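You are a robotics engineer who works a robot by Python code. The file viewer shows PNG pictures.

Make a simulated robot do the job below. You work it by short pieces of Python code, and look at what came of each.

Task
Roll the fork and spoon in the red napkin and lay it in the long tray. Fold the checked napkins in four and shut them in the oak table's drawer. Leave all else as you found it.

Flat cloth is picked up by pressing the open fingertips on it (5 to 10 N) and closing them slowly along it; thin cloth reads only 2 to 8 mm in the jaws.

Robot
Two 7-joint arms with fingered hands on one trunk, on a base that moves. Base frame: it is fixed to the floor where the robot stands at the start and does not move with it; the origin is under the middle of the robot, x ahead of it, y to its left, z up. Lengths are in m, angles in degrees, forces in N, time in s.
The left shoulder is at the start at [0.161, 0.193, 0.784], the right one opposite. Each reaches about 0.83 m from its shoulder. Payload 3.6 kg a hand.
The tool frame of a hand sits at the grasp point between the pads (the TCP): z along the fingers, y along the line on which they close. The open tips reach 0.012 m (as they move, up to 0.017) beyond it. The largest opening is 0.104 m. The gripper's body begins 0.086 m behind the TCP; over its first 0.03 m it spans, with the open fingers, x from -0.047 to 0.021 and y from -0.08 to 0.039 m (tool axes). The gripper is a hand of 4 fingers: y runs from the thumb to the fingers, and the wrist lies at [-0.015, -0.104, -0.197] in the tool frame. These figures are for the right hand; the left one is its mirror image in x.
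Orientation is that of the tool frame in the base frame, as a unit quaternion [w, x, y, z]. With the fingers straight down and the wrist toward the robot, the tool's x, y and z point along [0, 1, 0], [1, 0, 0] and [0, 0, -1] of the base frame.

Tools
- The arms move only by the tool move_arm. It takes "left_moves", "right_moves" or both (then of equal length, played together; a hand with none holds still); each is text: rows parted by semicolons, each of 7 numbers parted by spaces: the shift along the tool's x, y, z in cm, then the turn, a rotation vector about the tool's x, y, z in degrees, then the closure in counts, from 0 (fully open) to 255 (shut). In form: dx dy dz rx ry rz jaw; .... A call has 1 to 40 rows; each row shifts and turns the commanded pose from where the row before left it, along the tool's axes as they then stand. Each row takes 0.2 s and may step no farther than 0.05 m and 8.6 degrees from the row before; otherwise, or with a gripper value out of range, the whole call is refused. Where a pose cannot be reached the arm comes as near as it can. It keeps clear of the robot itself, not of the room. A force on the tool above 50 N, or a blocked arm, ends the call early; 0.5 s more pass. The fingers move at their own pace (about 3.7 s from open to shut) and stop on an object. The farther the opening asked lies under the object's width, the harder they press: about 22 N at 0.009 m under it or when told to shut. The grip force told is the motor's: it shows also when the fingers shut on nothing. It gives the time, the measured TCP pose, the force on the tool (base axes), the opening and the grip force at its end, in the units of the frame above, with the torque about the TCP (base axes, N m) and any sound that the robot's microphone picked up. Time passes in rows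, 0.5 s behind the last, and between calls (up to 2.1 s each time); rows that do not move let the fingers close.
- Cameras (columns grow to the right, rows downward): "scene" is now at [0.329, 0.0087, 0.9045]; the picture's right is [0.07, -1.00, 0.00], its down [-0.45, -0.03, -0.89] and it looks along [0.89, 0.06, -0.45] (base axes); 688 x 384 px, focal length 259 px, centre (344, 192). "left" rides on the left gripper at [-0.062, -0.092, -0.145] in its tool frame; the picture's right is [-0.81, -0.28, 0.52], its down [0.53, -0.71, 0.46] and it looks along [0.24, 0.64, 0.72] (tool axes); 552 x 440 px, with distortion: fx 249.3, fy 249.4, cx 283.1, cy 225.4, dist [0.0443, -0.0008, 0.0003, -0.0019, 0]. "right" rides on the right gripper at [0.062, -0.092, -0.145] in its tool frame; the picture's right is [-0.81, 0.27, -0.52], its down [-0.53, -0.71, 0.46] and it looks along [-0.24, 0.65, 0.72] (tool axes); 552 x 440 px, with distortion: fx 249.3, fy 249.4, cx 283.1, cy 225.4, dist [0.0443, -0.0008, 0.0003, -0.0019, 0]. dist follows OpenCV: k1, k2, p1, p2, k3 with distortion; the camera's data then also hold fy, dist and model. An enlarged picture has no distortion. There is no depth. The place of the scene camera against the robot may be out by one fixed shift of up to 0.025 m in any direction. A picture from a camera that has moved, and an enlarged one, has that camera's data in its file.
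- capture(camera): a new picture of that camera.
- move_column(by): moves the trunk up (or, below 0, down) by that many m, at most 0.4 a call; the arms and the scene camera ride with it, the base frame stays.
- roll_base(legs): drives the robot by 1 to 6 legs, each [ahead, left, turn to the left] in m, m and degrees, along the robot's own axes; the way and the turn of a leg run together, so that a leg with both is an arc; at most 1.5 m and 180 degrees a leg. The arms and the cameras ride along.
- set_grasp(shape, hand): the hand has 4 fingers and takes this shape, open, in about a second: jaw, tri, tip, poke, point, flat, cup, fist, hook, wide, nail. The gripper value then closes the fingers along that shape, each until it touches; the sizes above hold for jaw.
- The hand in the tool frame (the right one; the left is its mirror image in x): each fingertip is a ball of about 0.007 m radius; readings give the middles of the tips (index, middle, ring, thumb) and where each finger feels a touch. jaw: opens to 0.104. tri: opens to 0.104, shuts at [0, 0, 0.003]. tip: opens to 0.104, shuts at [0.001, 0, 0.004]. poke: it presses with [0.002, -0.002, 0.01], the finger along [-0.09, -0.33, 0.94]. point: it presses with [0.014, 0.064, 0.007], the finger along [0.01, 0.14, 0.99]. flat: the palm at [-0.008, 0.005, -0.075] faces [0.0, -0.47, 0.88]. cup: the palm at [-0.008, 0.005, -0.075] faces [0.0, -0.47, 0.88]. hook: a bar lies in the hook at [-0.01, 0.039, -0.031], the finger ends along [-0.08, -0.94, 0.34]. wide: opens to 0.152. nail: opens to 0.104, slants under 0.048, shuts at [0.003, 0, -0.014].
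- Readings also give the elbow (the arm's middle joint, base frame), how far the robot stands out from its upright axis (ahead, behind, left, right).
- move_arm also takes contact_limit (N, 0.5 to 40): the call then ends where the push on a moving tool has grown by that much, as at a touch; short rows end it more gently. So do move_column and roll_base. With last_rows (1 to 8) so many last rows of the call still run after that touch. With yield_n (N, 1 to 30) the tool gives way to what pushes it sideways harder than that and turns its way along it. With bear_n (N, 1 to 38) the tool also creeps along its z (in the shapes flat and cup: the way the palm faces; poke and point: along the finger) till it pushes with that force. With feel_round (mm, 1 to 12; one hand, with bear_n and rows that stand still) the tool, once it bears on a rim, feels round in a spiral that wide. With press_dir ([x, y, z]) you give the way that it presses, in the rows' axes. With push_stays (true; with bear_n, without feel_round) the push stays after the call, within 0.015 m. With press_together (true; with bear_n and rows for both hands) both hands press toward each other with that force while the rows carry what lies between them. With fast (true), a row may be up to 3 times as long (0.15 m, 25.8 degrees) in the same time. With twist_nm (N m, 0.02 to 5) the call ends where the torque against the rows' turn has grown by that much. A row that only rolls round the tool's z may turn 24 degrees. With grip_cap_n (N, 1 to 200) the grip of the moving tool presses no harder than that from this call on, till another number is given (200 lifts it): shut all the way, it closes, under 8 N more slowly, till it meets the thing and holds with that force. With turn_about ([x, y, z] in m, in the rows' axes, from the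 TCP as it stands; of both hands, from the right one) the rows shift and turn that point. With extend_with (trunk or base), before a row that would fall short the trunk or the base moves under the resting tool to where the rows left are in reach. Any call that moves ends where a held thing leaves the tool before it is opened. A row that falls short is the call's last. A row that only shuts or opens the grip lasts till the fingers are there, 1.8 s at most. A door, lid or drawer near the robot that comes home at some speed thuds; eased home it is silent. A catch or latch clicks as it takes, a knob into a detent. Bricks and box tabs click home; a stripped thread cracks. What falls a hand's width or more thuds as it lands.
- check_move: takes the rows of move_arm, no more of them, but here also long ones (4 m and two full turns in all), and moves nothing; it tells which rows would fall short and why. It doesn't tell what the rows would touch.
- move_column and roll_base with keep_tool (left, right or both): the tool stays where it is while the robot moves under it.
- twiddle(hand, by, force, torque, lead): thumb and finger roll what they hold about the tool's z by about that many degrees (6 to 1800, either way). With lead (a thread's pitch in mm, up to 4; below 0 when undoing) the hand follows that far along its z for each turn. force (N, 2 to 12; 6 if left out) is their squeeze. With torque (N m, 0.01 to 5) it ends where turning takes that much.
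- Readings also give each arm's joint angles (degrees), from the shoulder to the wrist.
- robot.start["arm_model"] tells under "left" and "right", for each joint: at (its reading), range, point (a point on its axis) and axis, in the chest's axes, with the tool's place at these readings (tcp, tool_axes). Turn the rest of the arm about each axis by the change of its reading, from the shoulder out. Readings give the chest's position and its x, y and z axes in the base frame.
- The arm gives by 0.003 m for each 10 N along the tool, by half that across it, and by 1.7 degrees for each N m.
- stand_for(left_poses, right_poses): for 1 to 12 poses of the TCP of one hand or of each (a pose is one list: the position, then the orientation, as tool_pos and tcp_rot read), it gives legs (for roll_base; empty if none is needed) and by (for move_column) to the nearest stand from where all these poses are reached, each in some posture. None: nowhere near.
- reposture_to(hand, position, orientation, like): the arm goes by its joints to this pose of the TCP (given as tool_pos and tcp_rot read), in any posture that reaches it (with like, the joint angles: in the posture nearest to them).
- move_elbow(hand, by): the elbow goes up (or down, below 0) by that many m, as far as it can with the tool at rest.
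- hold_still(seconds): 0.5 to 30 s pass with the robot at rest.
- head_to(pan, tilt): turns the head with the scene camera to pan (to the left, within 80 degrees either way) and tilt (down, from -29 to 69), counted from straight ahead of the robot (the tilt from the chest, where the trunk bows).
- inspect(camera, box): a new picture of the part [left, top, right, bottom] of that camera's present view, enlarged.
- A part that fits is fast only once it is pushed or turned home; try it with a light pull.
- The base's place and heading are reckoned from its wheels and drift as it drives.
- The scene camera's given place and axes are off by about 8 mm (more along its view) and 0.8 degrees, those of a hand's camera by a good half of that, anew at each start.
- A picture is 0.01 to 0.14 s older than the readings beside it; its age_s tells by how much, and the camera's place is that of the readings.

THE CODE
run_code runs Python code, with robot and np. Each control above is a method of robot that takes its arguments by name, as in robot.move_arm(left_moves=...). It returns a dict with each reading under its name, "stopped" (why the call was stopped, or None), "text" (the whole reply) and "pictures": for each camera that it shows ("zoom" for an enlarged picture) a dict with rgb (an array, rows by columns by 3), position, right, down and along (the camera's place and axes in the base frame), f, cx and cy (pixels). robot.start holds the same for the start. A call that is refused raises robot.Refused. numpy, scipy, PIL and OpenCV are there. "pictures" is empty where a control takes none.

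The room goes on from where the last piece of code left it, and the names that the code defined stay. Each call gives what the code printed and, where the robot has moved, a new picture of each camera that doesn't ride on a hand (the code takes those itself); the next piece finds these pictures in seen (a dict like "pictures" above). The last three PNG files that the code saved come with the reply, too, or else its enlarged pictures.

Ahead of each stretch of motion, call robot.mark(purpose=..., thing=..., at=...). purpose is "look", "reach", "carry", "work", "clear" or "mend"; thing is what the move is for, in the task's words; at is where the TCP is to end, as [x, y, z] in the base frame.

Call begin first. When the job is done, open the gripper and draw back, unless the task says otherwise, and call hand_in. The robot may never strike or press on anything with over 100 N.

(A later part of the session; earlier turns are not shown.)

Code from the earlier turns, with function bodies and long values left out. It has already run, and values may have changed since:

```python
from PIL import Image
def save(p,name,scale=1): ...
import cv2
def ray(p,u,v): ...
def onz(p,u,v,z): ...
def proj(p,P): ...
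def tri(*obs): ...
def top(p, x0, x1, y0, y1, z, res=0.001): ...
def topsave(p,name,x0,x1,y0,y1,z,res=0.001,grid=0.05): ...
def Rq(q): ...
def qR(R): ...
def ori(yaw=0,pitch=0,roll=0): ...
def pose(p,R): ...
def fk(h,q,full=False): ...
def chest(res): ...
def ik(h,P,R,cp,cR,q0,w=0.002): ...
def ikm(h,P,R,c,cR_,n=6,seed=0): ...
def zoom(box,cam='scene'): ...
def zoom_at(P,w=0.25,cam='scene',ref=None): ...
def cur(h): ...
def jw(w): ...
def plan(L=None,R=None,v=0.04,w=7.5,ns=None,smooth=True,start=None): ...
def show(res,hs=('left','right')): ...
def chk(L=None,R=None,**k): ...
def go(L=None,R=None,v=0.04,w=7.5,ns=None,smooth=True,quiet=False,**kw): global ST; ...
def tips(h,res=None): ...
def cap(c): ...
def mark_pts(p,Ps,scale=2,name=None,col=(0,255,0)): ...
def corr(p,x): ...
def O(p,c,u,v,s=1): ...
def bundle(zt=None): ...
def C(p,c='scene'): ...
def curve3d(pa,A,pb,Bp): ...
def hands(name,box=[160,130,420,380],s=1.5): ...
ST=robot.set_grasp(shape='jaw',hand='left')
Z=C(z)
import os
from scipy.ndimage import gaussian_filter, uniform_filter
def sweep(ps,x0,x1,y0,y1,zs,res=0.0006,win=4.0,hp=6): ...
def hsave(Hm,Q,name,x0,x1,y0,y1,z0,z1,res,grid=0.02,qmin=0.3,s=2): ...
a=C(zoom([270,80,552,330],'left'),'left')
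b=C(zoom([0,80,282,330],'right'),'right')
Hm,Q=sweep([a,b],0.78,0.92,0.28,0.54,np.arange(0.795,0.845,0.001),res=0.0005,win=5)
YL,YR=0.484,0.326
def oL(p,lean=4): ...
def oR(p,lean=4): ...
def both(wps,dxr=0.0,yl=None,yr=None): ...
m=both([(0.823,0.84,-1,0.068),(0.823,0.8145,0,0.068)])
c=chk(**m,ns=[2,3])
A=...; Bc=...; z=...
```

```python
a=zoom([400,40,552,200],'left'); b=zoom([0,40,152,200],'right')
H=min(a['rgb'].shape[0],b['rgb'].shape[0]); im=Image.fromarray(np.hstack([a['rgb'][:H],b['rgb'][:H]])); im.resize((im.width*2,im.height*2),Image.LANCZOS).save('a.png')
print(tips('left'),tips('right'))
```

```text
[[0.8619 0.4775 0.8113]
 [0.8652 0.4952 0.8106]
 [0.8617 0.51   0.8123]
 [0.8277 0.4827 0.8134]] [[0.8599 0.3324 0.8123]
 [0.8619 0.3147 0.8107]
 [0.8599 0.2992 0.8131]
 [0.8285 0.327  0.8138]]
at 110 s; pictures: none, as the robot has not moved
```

View /workdir/runs/start0/a.png

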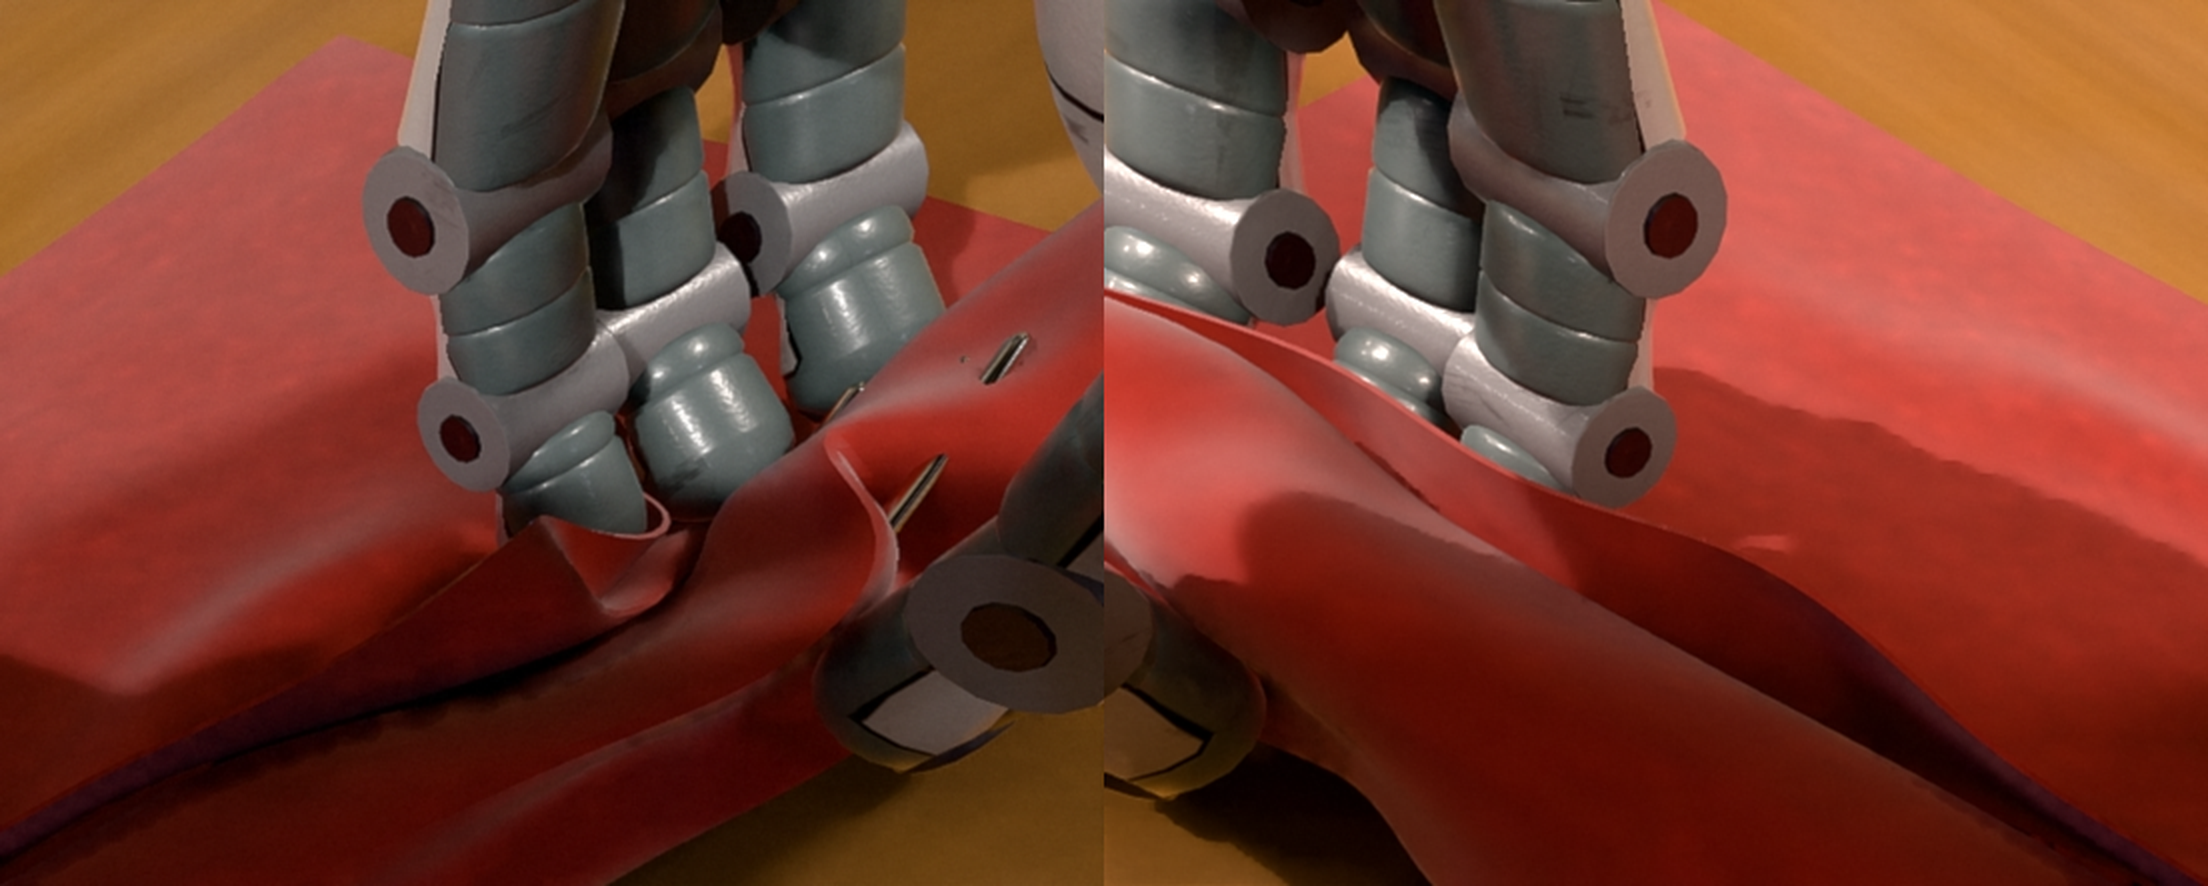

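```python
cp,cR=chest(ST); q0=np.array(ST['left_joint angles'])
for x,z_ in [(0.74,0.85),(0.78,0.85),(0.82,0.85),(0.78,0.89)]:
    q=q0
    for p in (-30,-60,-75,-90,-100,-110):
        q,e,a_=ik('left',[x,YL,z_],oL(p),cp,cR,q)
        if p<=-75: print(x,z_,p,q.round(0),round(e,3),round(a_,1))
for x,p in [(0.80,-80),(0.78,-90),(0.76,-100)]:
    chk(**both([(0.835,0.83,-20,None),(x,0.85,p,None)]))
```

```text
0.74 0.85 -75 [  56.   21.  -54.   73.   69. -113.   45.] 0.0 0.0
0.74 0.85 -90 [  65.   15.  -70.   48.   85. -113.   37.] 0.0 0.0
0.74 0.85 -100 [  74.   -0. -111.   14.  121. -113.   18.] 0.001 0.2
0.74 0.85 -110 [  76.   -1. -145.   16.  156. -113.   17.] 0.017 4.8
0.78 0.85 -75 [  61.   15.  -52.   58.   66. -113.   38.] 0.0 0.0
0.78 0.85 -90 [  73.   -2.  -60.   11.   68. -113.   16.] 0.001 0.4
0.78 0.85 -100 [  75.   -1. -101.   11.  111. -113.   18.] 0.018 5.0
0.78 0.85 -110 [  78.   -2. -145.   13.  156. -113.   16.] 0.035 9.4
0.82 0.85 -75 [  67.    5.  -42.   37.   51. -113.   25.] 0.0 0.0
0.82 0.85 -90 [  75.   -2.  -49.   11.   57. -112.   16.] 0.019 5.3
0.82 0.85 -100 [  76.   -0.  -80.   11.   90. -113.   18.] 0.036 9.9
0.82 0.85 -110 [  79.   -1. -129.   11.  140. -113.   18.] 0.054 14.1
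0.78 0.89 -75 [  66.   21.  -60.   66.   78. -113.   45.] 0.0 0.0
0.78 0.89 -90 [  76.   12.  -82.   39.   98. -113.   33.] 0.0 0.0
0.78 0.89 -100 [  83.   -2. -145.   16.  155. -113.   16.] 0.007 2.1
0.78 0.89 -110 [  84.    1. -145.   23.  158. -113.   19.] 0.023 7.1
11 rows; every row is in reach
left fingertips at the last pose, as now bent (base frame): [[0.799, 0.478, 0.833], [0.798, 0.495, 0.832], [0.8, 0.511, 0.837], [0.793, 0.484, 0.867]]
right fingertips at the last pose, as now bent (base frame): [[0.8, 0.332, 0.831], [0.799, 0.316, 0.831], [0.802, 0.299, 0.832], [0.794, 0.326, 0.868]]
13 rows; every row is in reach
left fingertips at the last pose, as now bent (base frame): [[0.776, 0.478, 0.833], [0.775, 0.495, 0.832], [0.778, 0.511, 0.837], [0.777, 0.484, 0.868]]
right fingertips at the last pose, as now bent (base frame): [[0.777, 0.333, 0.832], [0.776, 0.316, 0.832], [0.778, 0.299, 0.832], [0.777, 0.327, 0.869]]
14 rows; left hand would fall short: row 14 (row 14: joint 6 at its end (1 is at the shoulder); short by 0.009 m and 7.0 degrees; the last pose is in reach with the trunk moved by -0.1 m; with extend_with the robot looks for a place from which the rows are in reach)
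right hand would fall short: row 13, 14 (row 13: the arm is stretched; short by 0.004 m and 3.0 degrees; the last pose is in reach with the trunk moved by -0.1 m; with extend_with the robot looks for a place from which the rows are in reach)
left fingertips at the last pose, as now bent (base frame): [[0.753, 0.478, 0.834], [0.752, 0.495, 0.833], [0.755, 0.511, 0.838], [0.76, 0.484, 0.868]]
right fingertips at the last pose, as now bent (base frame): [[0.754, 0.333, 0.833], [0.753, 0.316, 0.833], [0.755, 0.3, 0.832], [0.761, 0.327, 0.869]]
at 110 s; pictures: scene
```

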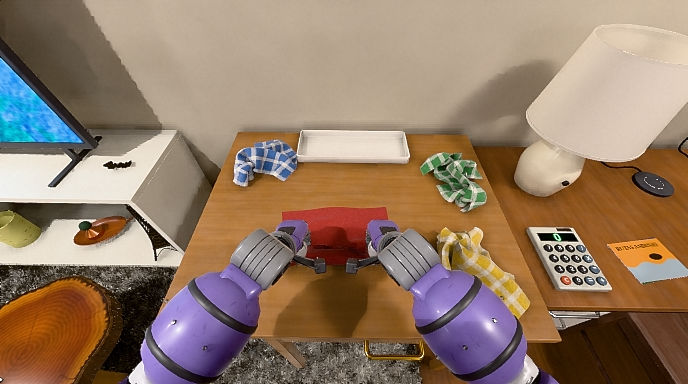

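```python
robot.mark(purpose='work',thing='roll the fork and spoon in the red napkin',at=[0.848,YR,0.816])
r=go(**both([(0.844,0.8175,16,0.028),(0.848,0.816,18,0.012)]),ns=[3,5],grip_cap_n=8)
print(tips('left'),tips('right'))
A,Bc=hands('a.png',[160,100,500,420])
def cross(name):
    a=zoom([380,10,552,200],'left'); b=zoom([0,10,172,200],'right')
    H=min(a['rgb'].shape[0],b['rgb'].shape[0]); im=Image.fromarray(np.hstack([a['rgb'][:H],b['rgb'][:H]])); im.resize((int(im.width*1.6),int(im.height*1.6)),Image.LANCZOS).save(name)
cross('b.png')
```

```text
t 112.5 stopped: None
left [0.8472, 0.484, 0.8163] ypr [-0.3 18.3 -3.9] F [-0.9, 0.0, 2.1] w 0.0153 g 8.1 q [9, 21, -31, 113, -21, -50, 48]
right [0.8478, 0.3257, 0.8163] ypr [ 0.  17.8  4. ] F [0.1, -0.5, 1.3] w 0.0178 g 6.0 q [13, 18, -37, 111, -25, -54, 52]
  > left_touch: [-, -, -, [-0.0011, -0.0063, 0.0015]]
  > right_touch: [-, [-0.014, 0.0106, 0.0055], [-0.0221, 0.0119, -0.0013], [-0.0008, -0.0071, 0.005]]
  > left joints allow a turn about the tool's z of: [80.0, -30.0]
  > right joints allow a turn about the tool's z of: [20.0, -90.0]
[[0.8574 0.4776 0.817 ]
 [0.8633 0.4946 0.8164]
 [0.8605 0.5115 0.8174]
 [0.8351 0.4843 0.8104]] [[0.8612 0.3323 0.8178]
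 [0.8644 0.3151 0.8165]
 [0.8595 0.2991 0.8178]
 [0.8365 0.3262 0.8111]]
at 113 s; pictures: scene, a.png, b.png
```

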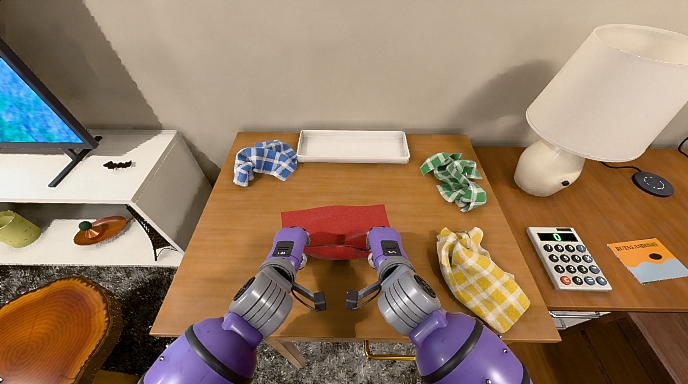

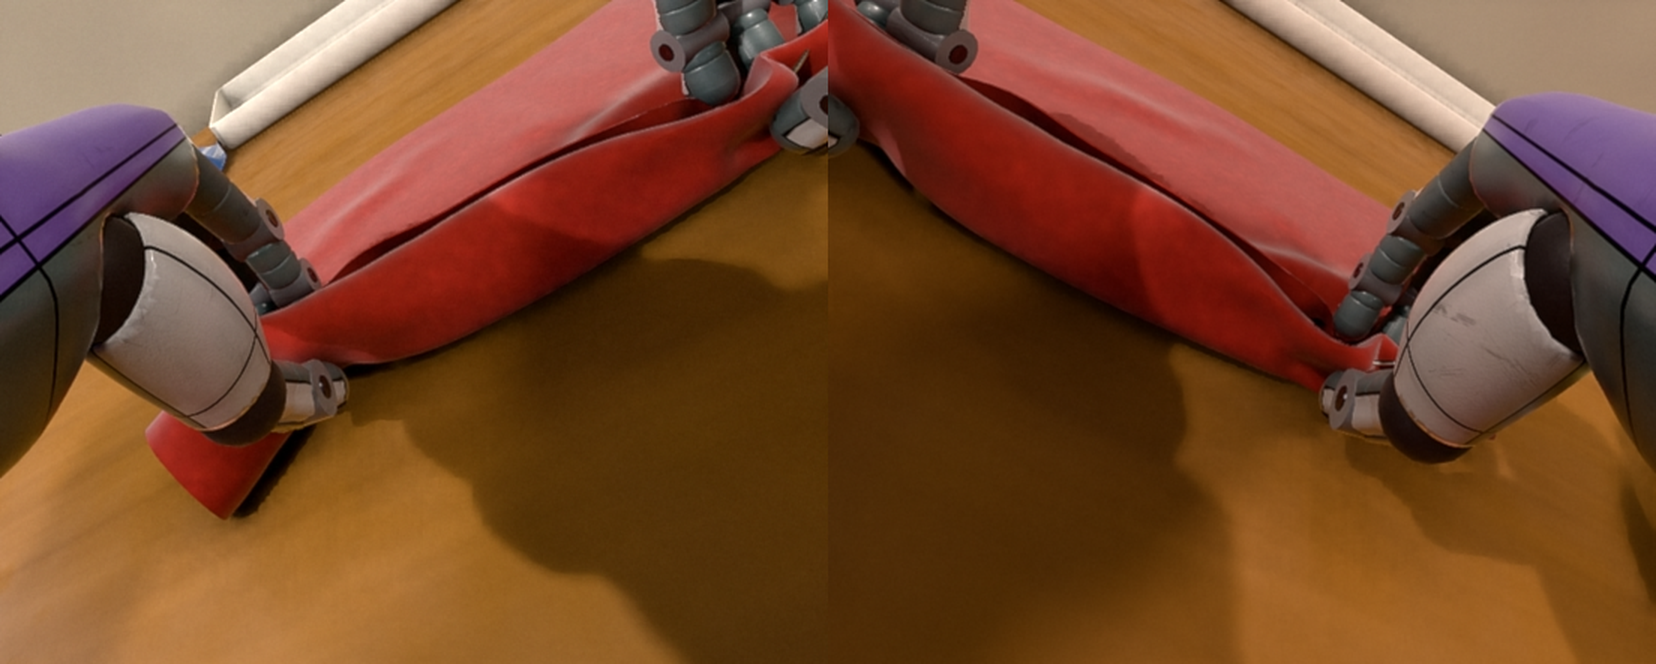

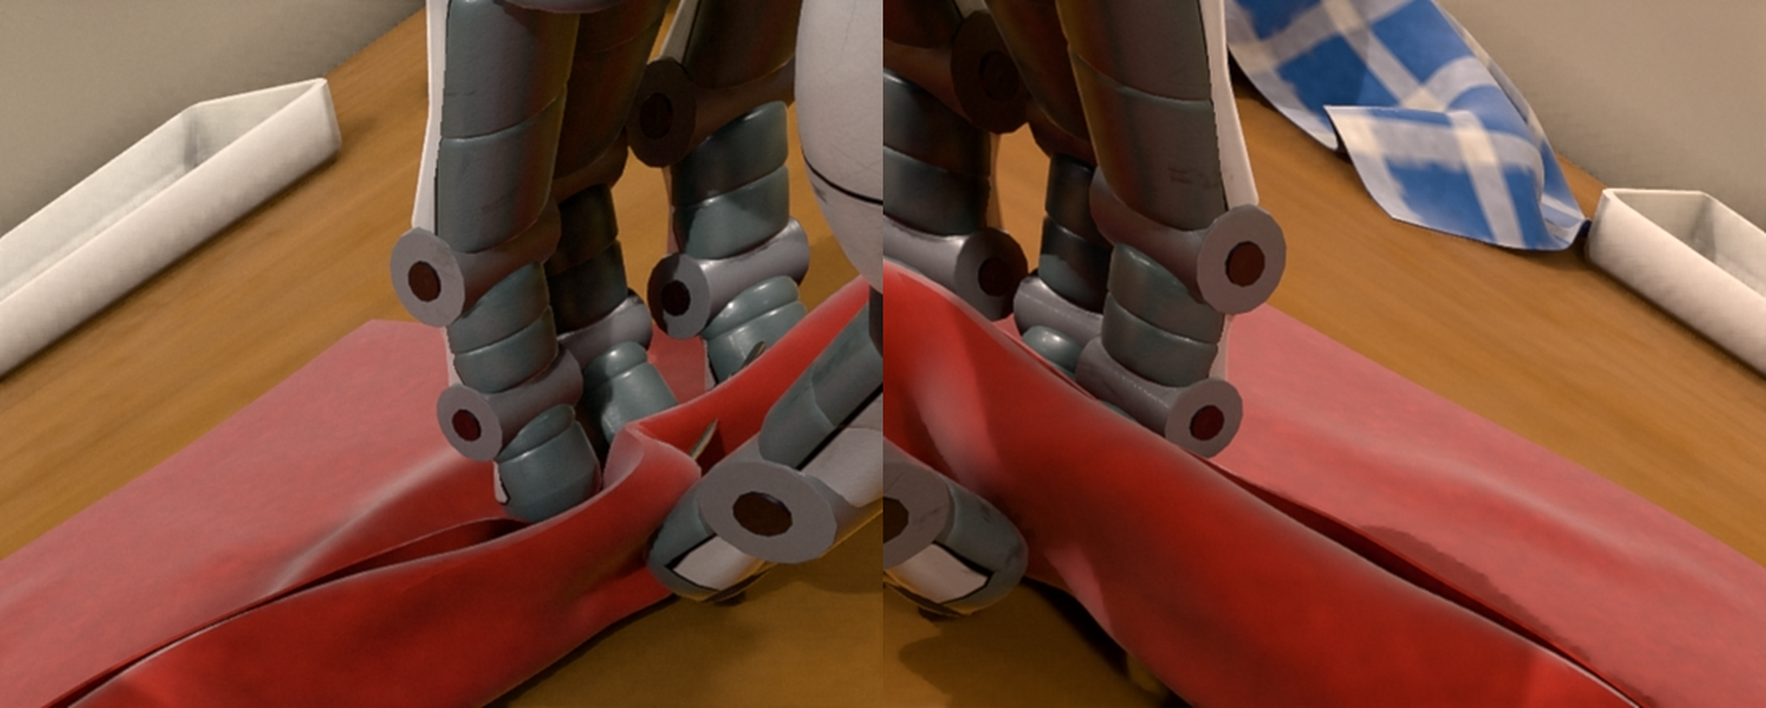

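```python
robot.mark(purpose='work',thing='roll the fork and spoon in the red napkin',at=[0.832,YR,0.836])
m=both([(0.846,0.828,-2,0.008),(0.84,0.838,-35,None),(0.832,0.837,-62,None)]); c=chk(**m,ns=[4,5,5])
if 'every row' in c['text']: r=go(**m,ns=[4,5,5],grip_cap_n=8)
A,Bc=hands('a.png',[160,100,552,440]); cross('b.png')
z=zoom_at([0.84,0.41,0.81],0.4); save(z,'c.png',2)
```

```text
14 rows; every row is in reach
left fingertips at the last pose, as now bent (base frame): [[0.835, 0.478, 0.827], [0.836, 0.495, 0.82], [0.835, 0.512, 0.824], [0.825, 0.483, 0.846]]
right fingertips at the last pose, as now bent (base frame): [[0.836, 0.333, 0.825], [0.836, 0.316, 0.821], [0.834, 0.299, 0.827], [0.825, 0.327, 0.846]]
t 116.8 stopped: None
left [0.8323, 0.4837, 0.836] ypr [  0.1 -62.3  -4.4] F [0.3, 0.2, 0.3] w 0.0078 g 0.9 q [60, 11, -41, 56, 48, -108, 30]
right [0.8332, 0.3265, 0.8365] ypr [  0.3 -61.9   4.6] F [0.4, -0.9, 0.3] w 0.0077 g 1.3 q [64, 10, -50, 54, 55, -104, 36]
  > left_touch: [-, [0.0157, 0.007, 0.0117], -, -]
  > right_touch: [-, [-0.014, 0.0068, 0.0045], -, [0.0018, -0.0033, 0.0019]]
  > left joints allow a turn about the tool's z of: [60.0, -50.0]
  > right joints allow a turn about the tool's z of: [40.0, -60.0]
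at 118 s; pictures: scene, a.png, b.png, c.png
```

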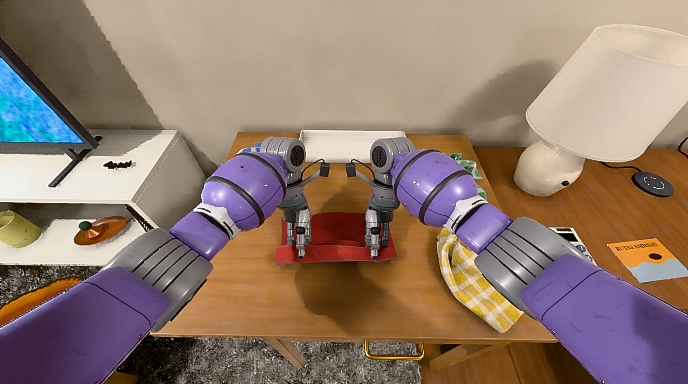

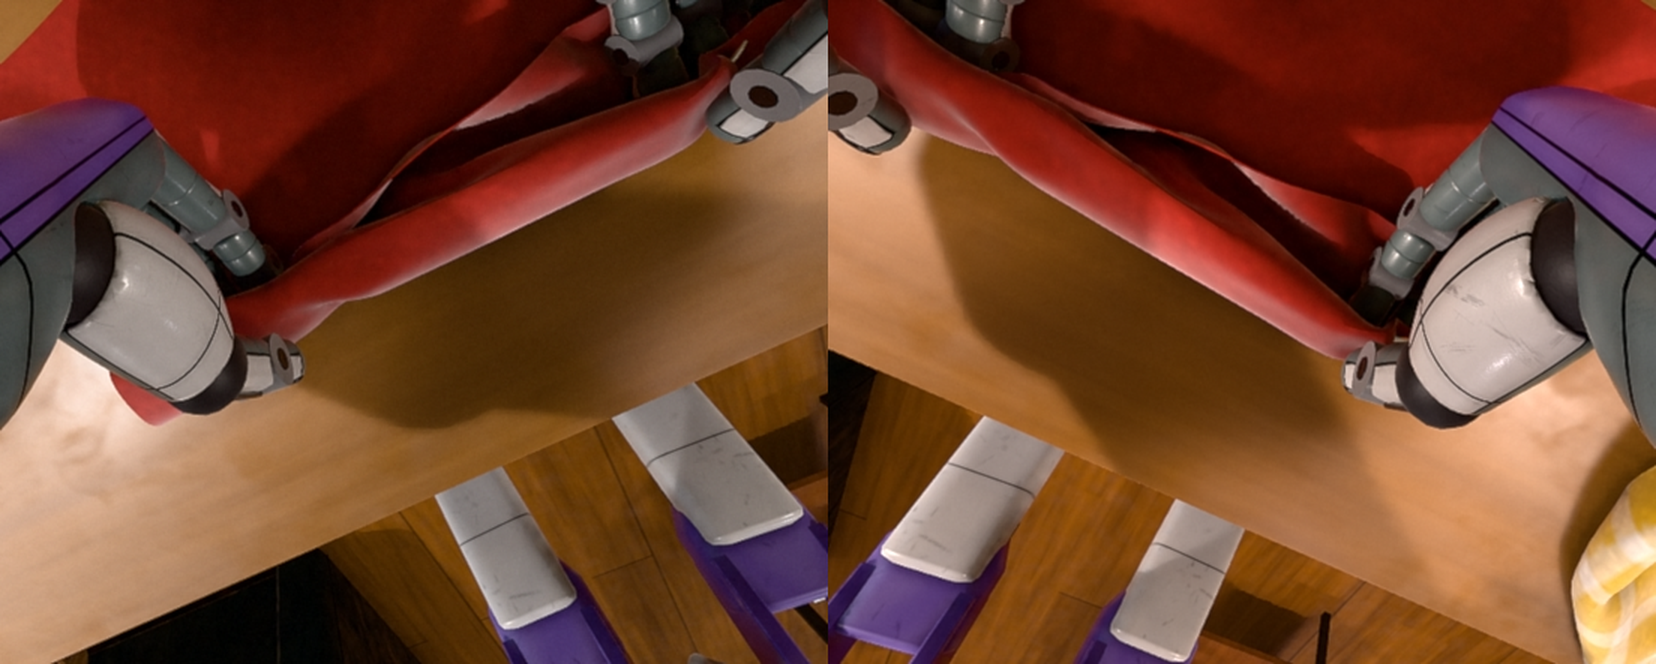

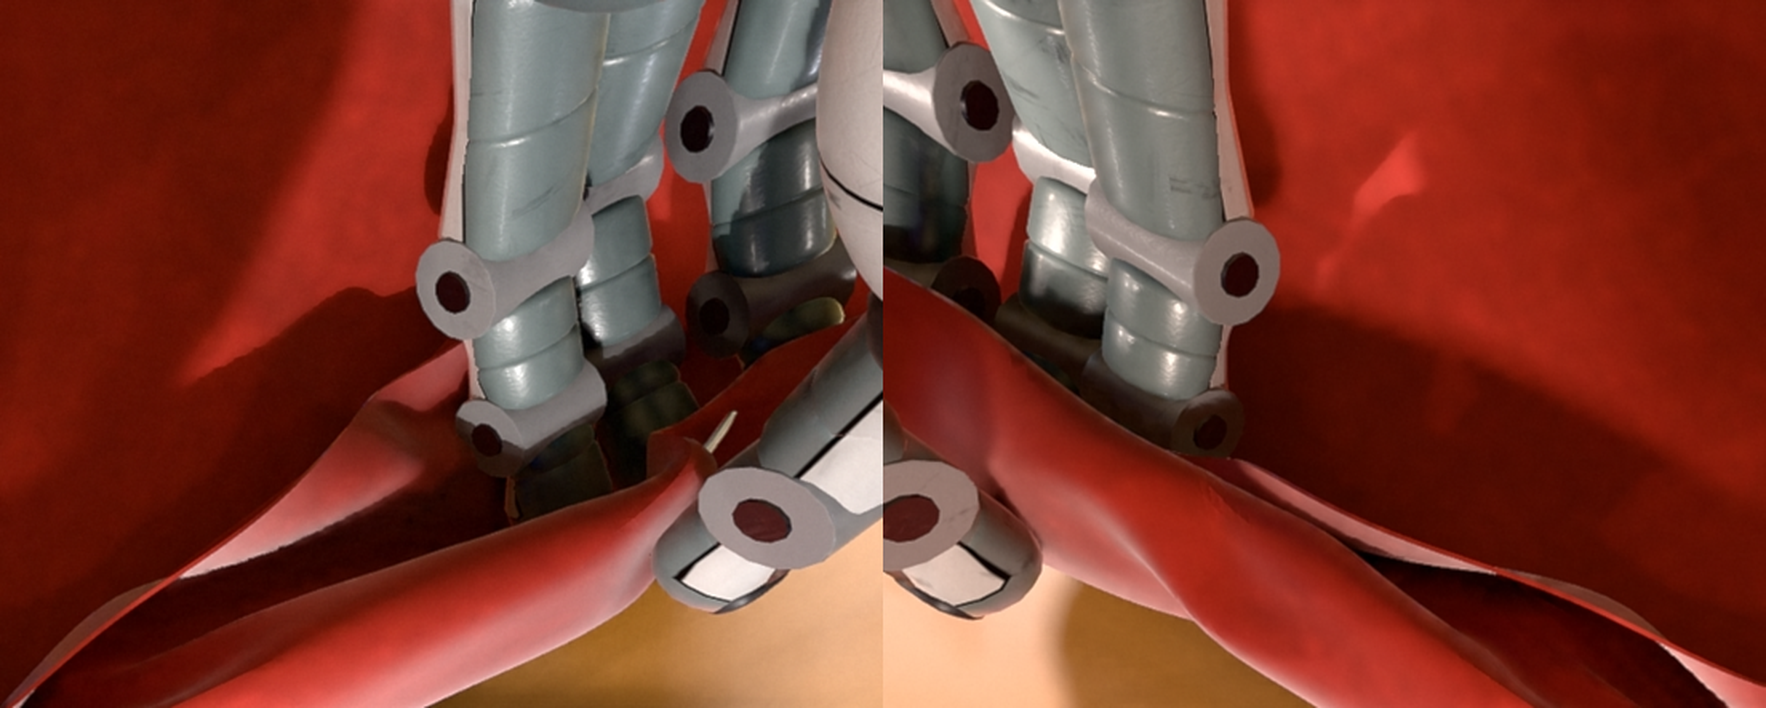

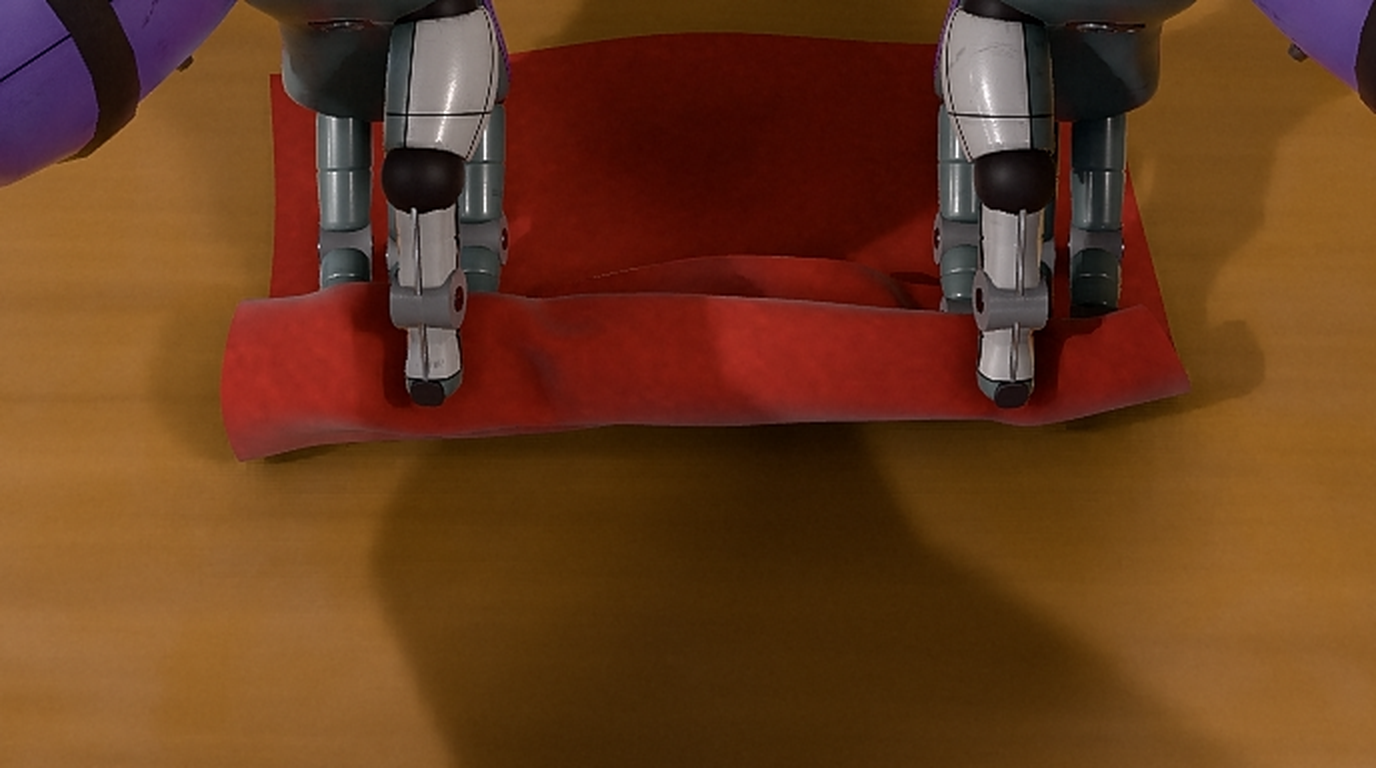

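```python
robot.mark(purpose='clear',thing='roll in the red napkin, between turns',at=[0.845,YR,0.862])
m=both([(0.846,0.831,-48,0.022),(0.862,0.829,-30,0.04),(0.862,0.85,-15,0.055),(0.848,0.862,-3,0.066)])
r=go(**m,ns=[4,4,3,3])
A,Bc=hands('a.png',[160,60,552,440])
z=zoom_at([0.85,0.41,0.81],0.4); save(z,'b.png',2)
def tops(name,x0,x1,y0,y1,zz,res=0.0004):
    a=C(zoom([200,20,552,400],'left'),'left'); b=C(zoom([0,20,352,400],'right'),'right')
    topsave(a,'/tmp/t1.png',x0,x1,y0,y1,zz,res=res,grid=0.02); topsave(b,'/tmp/t2.png',x0,x1,y0,y1,zz,res=res,grid=0.02)
    Image.fromarray(np.hstack([np.asarray(Image.open('/tmp/t1.png')),np.asarray(Image.open('/tmp/t2.png'))])).save(name)
tops('c.png',0.76,1.0,0.24,0.58,0.812)
```

```text
t 120.9 stopped: None
left [0.848, 0.4842, 0.8617] ypr [-0.2 -2.7 -3.8] F [0.0, 0.0, 0.4] w 0.0657 g 0.1 q [35, 32, -45, 117, 12, -80, 53]
right [0.8478, 0.3258, 0.8621] ypr [ 0.  -2.8  3.9] F [0.1, -0.1, 0.2] w 0.0641 g 0.0 q [46, 33, -59, 116, 13, -82, 65]
  > left joints allow a turn about the tool's z of: [230.0, -60.0]
  > right joints allow a turn about the tool's z of: [50.0, -230.0]
at 121 s; pictures: scene, t1.png, t2.png, c.png
```

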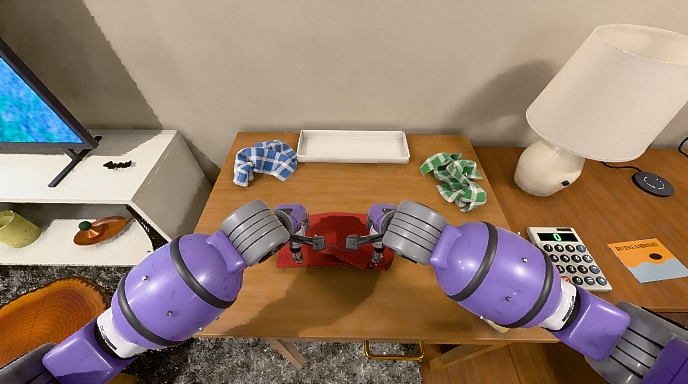

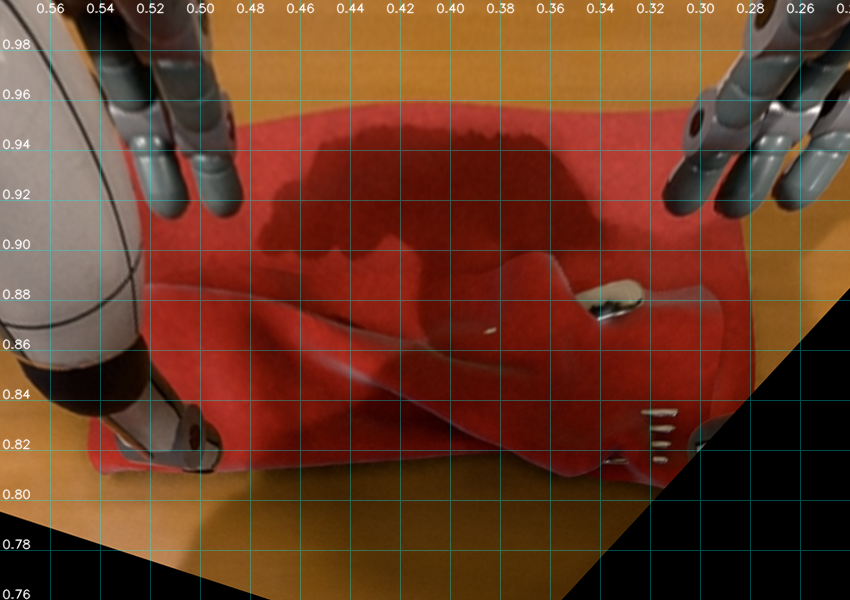

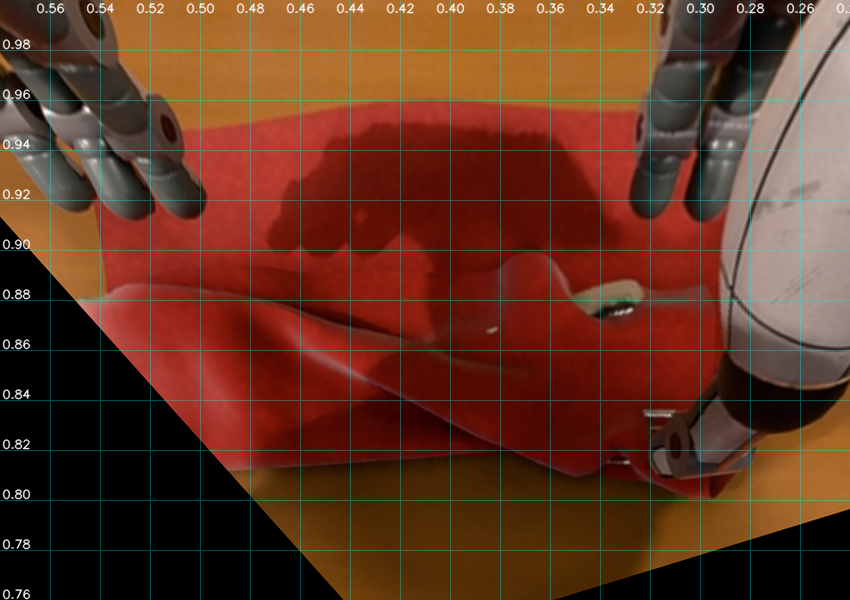

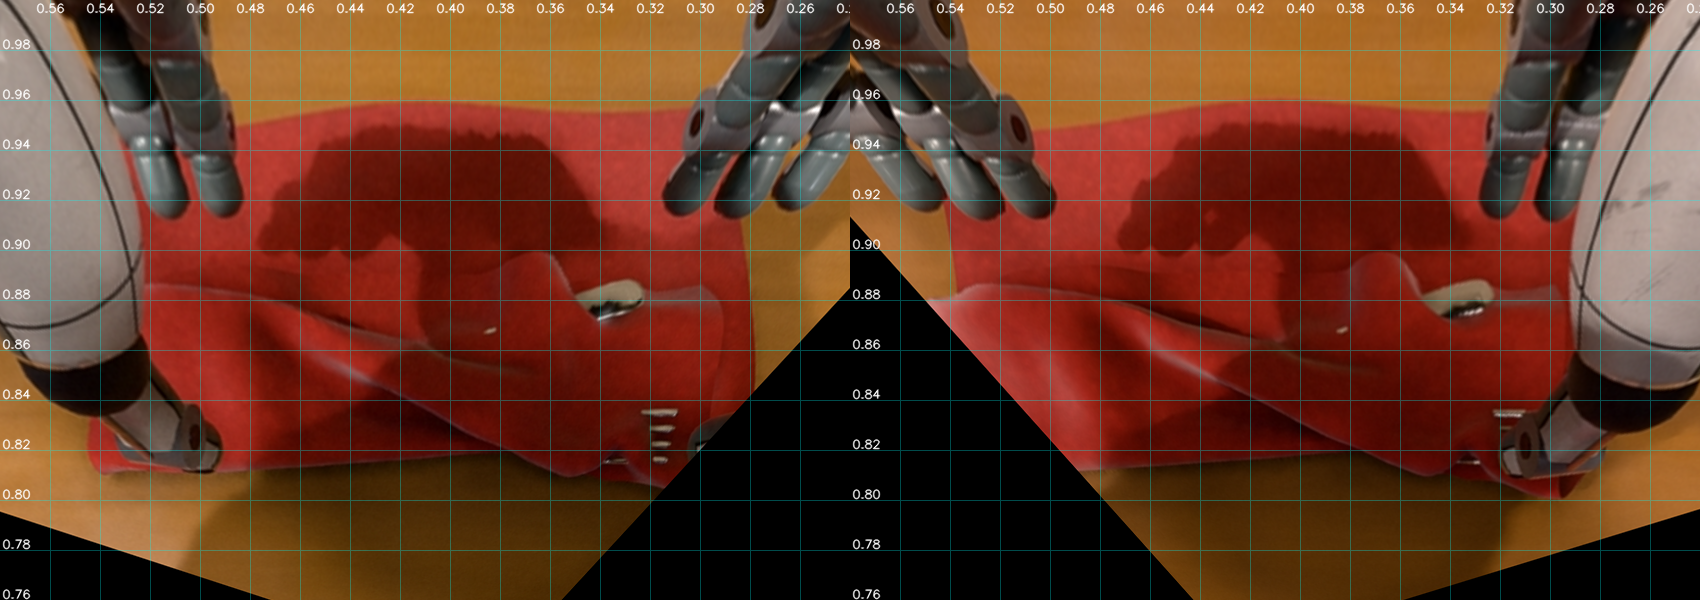

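View /workdir/runs/start0/a.png

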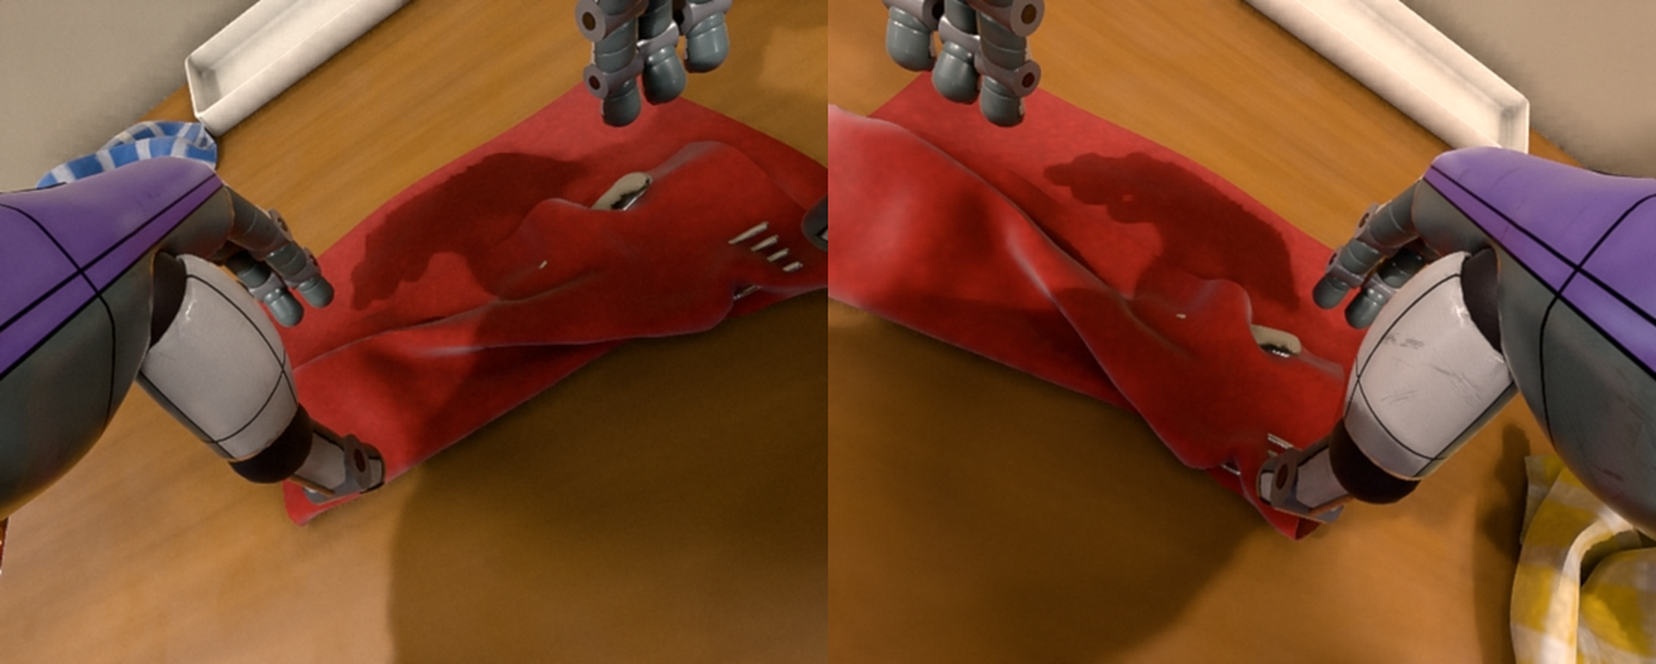

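View /workdir/runs/start0/b.png

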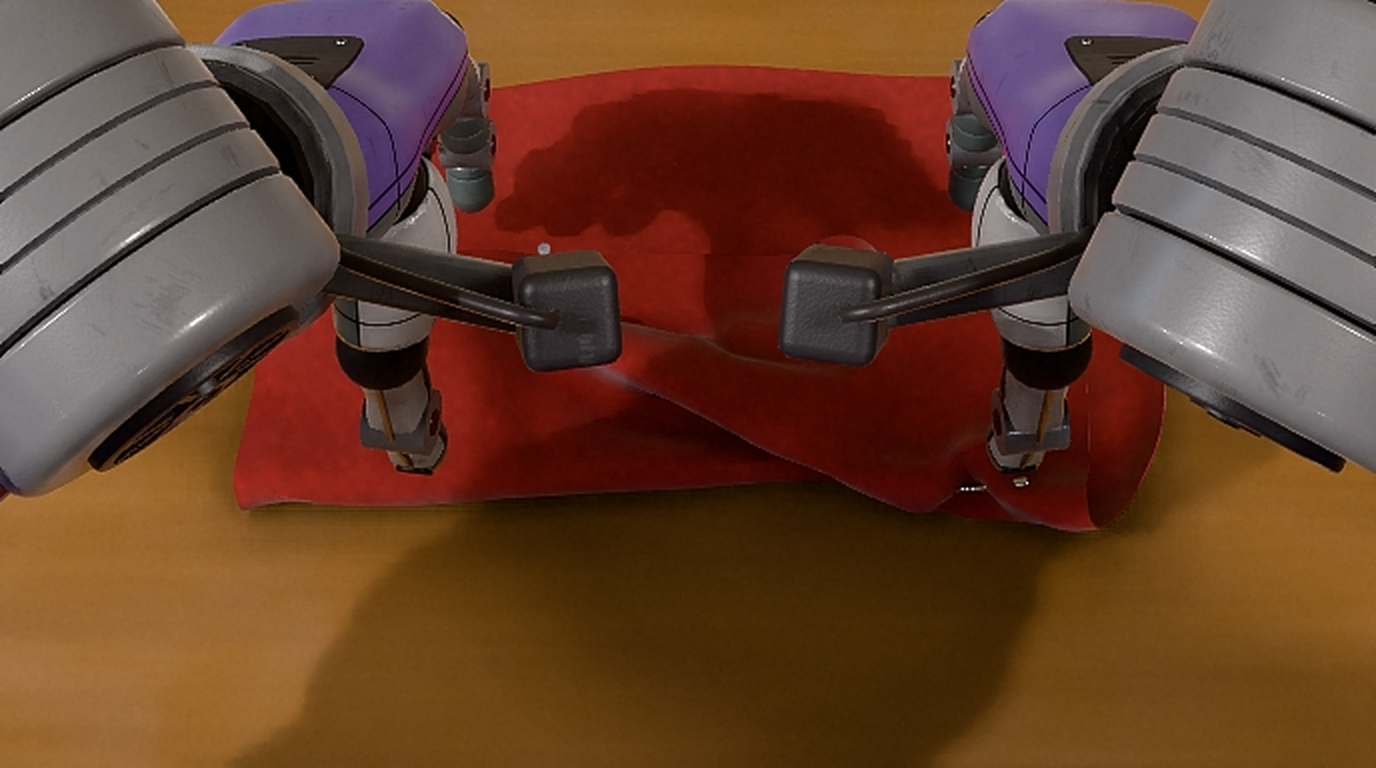

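```python
def topim(p,x0,x1,y0,y1,zz,res=0.001,grid=0.05):
    im=np.ascontiguousarray(top(p,x0,x1,y0,y1,zz,res)); ov=im.copy()
    xs=np.arange(np.ceil(x0/grid)*grid,x1,grid); ys=np.arange(np.ceil(y0/grid)*grid,y1,grid)
    for x in xs: r_=int(round((x1-x)/res)); cv2.line(ov,(0,r_),(im.shape[1],r_),(0,255,255),1)
    for y in ys: c_=int(round((y1-y)/res)); cv2.line(ov,(c_,0),(c_,im.shape[0]),(0,255,255),1)
    im=cv2.addWeighted(ov,0.25,im,0.75,0)
    for x in xs: r_=int(round((x1-x)/res)); cv2.putText(im,'%.2f'%x,(2,r_-2),0,0.4,(255,255,255),1,cv2.LINE_AA)
    for y in ys: c_=int(round((y1-y)/res)); cv2.putText(im,'%.2f'%y,(c_-14,12),0,0.4,(255,255,255),1,cv2.LINE_AA)
    return im
def tops(name,x0,x1,y0,y1,zz,res=0.0004):
    a=C(zoom([200,20,552,400],'left'),'left'); b=C(zoom([0,20,352,400],'right'),'right')
    Image.fromarray(np.hstack([topim(a,x0,x1,y0,y1,zz,res,0.02),topim(b,x0,x1,y0,y1,zz,res,0.02)])).save(name)
for u,v in [(583,82),(520,130),(440,175)]: print('far R',onz(A,u/1.5,v/1.5,0.801))
for u,v in [(930,70),(1030,115),(1100,150)]: print('far L',onz(Bc,(u-828)/1.5,v/1.5,0.801))
robot.mark(purpose='mend',thing="red napkin's far edge",at=[0.94,0.305,0.83])
r=go(L=[([0.90,0.50,0.858],ori(0,0,-2),jw(0.04)),([0.932,0.513,0.832],ori(0,1.5),jw(0.028))],R=[([0.905,0.315,0.858],ori(0,0,2),jw(0.04)),([0.94,0.307,0.832],ori(0,1.5),jw(0.028))],ns=[4,4])
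A,Bc=hands('a.png',[160,60,552,440])
tops('b.png',0.80,1.02,0.24,0.58,0.801)
```

```text
far R [0.966  0.2976 0.801 ]
far R [0.9601 0.3414 0.801 ]
far R [0.9638 0.3937 0.801 ]
far L [0.9303 0.5509 0.801 ]
far L [0.9374 0.5043 0.801 ]
far L [0.9407 0.467  0.801 ]
t 122.9 stopped: None
left [0.9317, 0.5123, 0.8321] ypr [-0.2  1.4 -0.1] F [0.0, -0.2, 0.4] w 0.0284 g 0.0 q [42, 29, -46, 98, 11, -68, 48]
right [0.9395, 0.3071, 0.8325] ypr [ 0.2  1.2 -0.1] F [-0.3, -0.3, 0.3] w 0.0288 g 0.0 q [52, 28, -60, 95, 12, -69, 59]
  > left joints allow a turn about the tool's z of: [140.0, -140.0]
  > right joints allow a turn about the tool's z of: [120.0, -130.0]
at 123 s; pictures: scene, a.png, b.png
```

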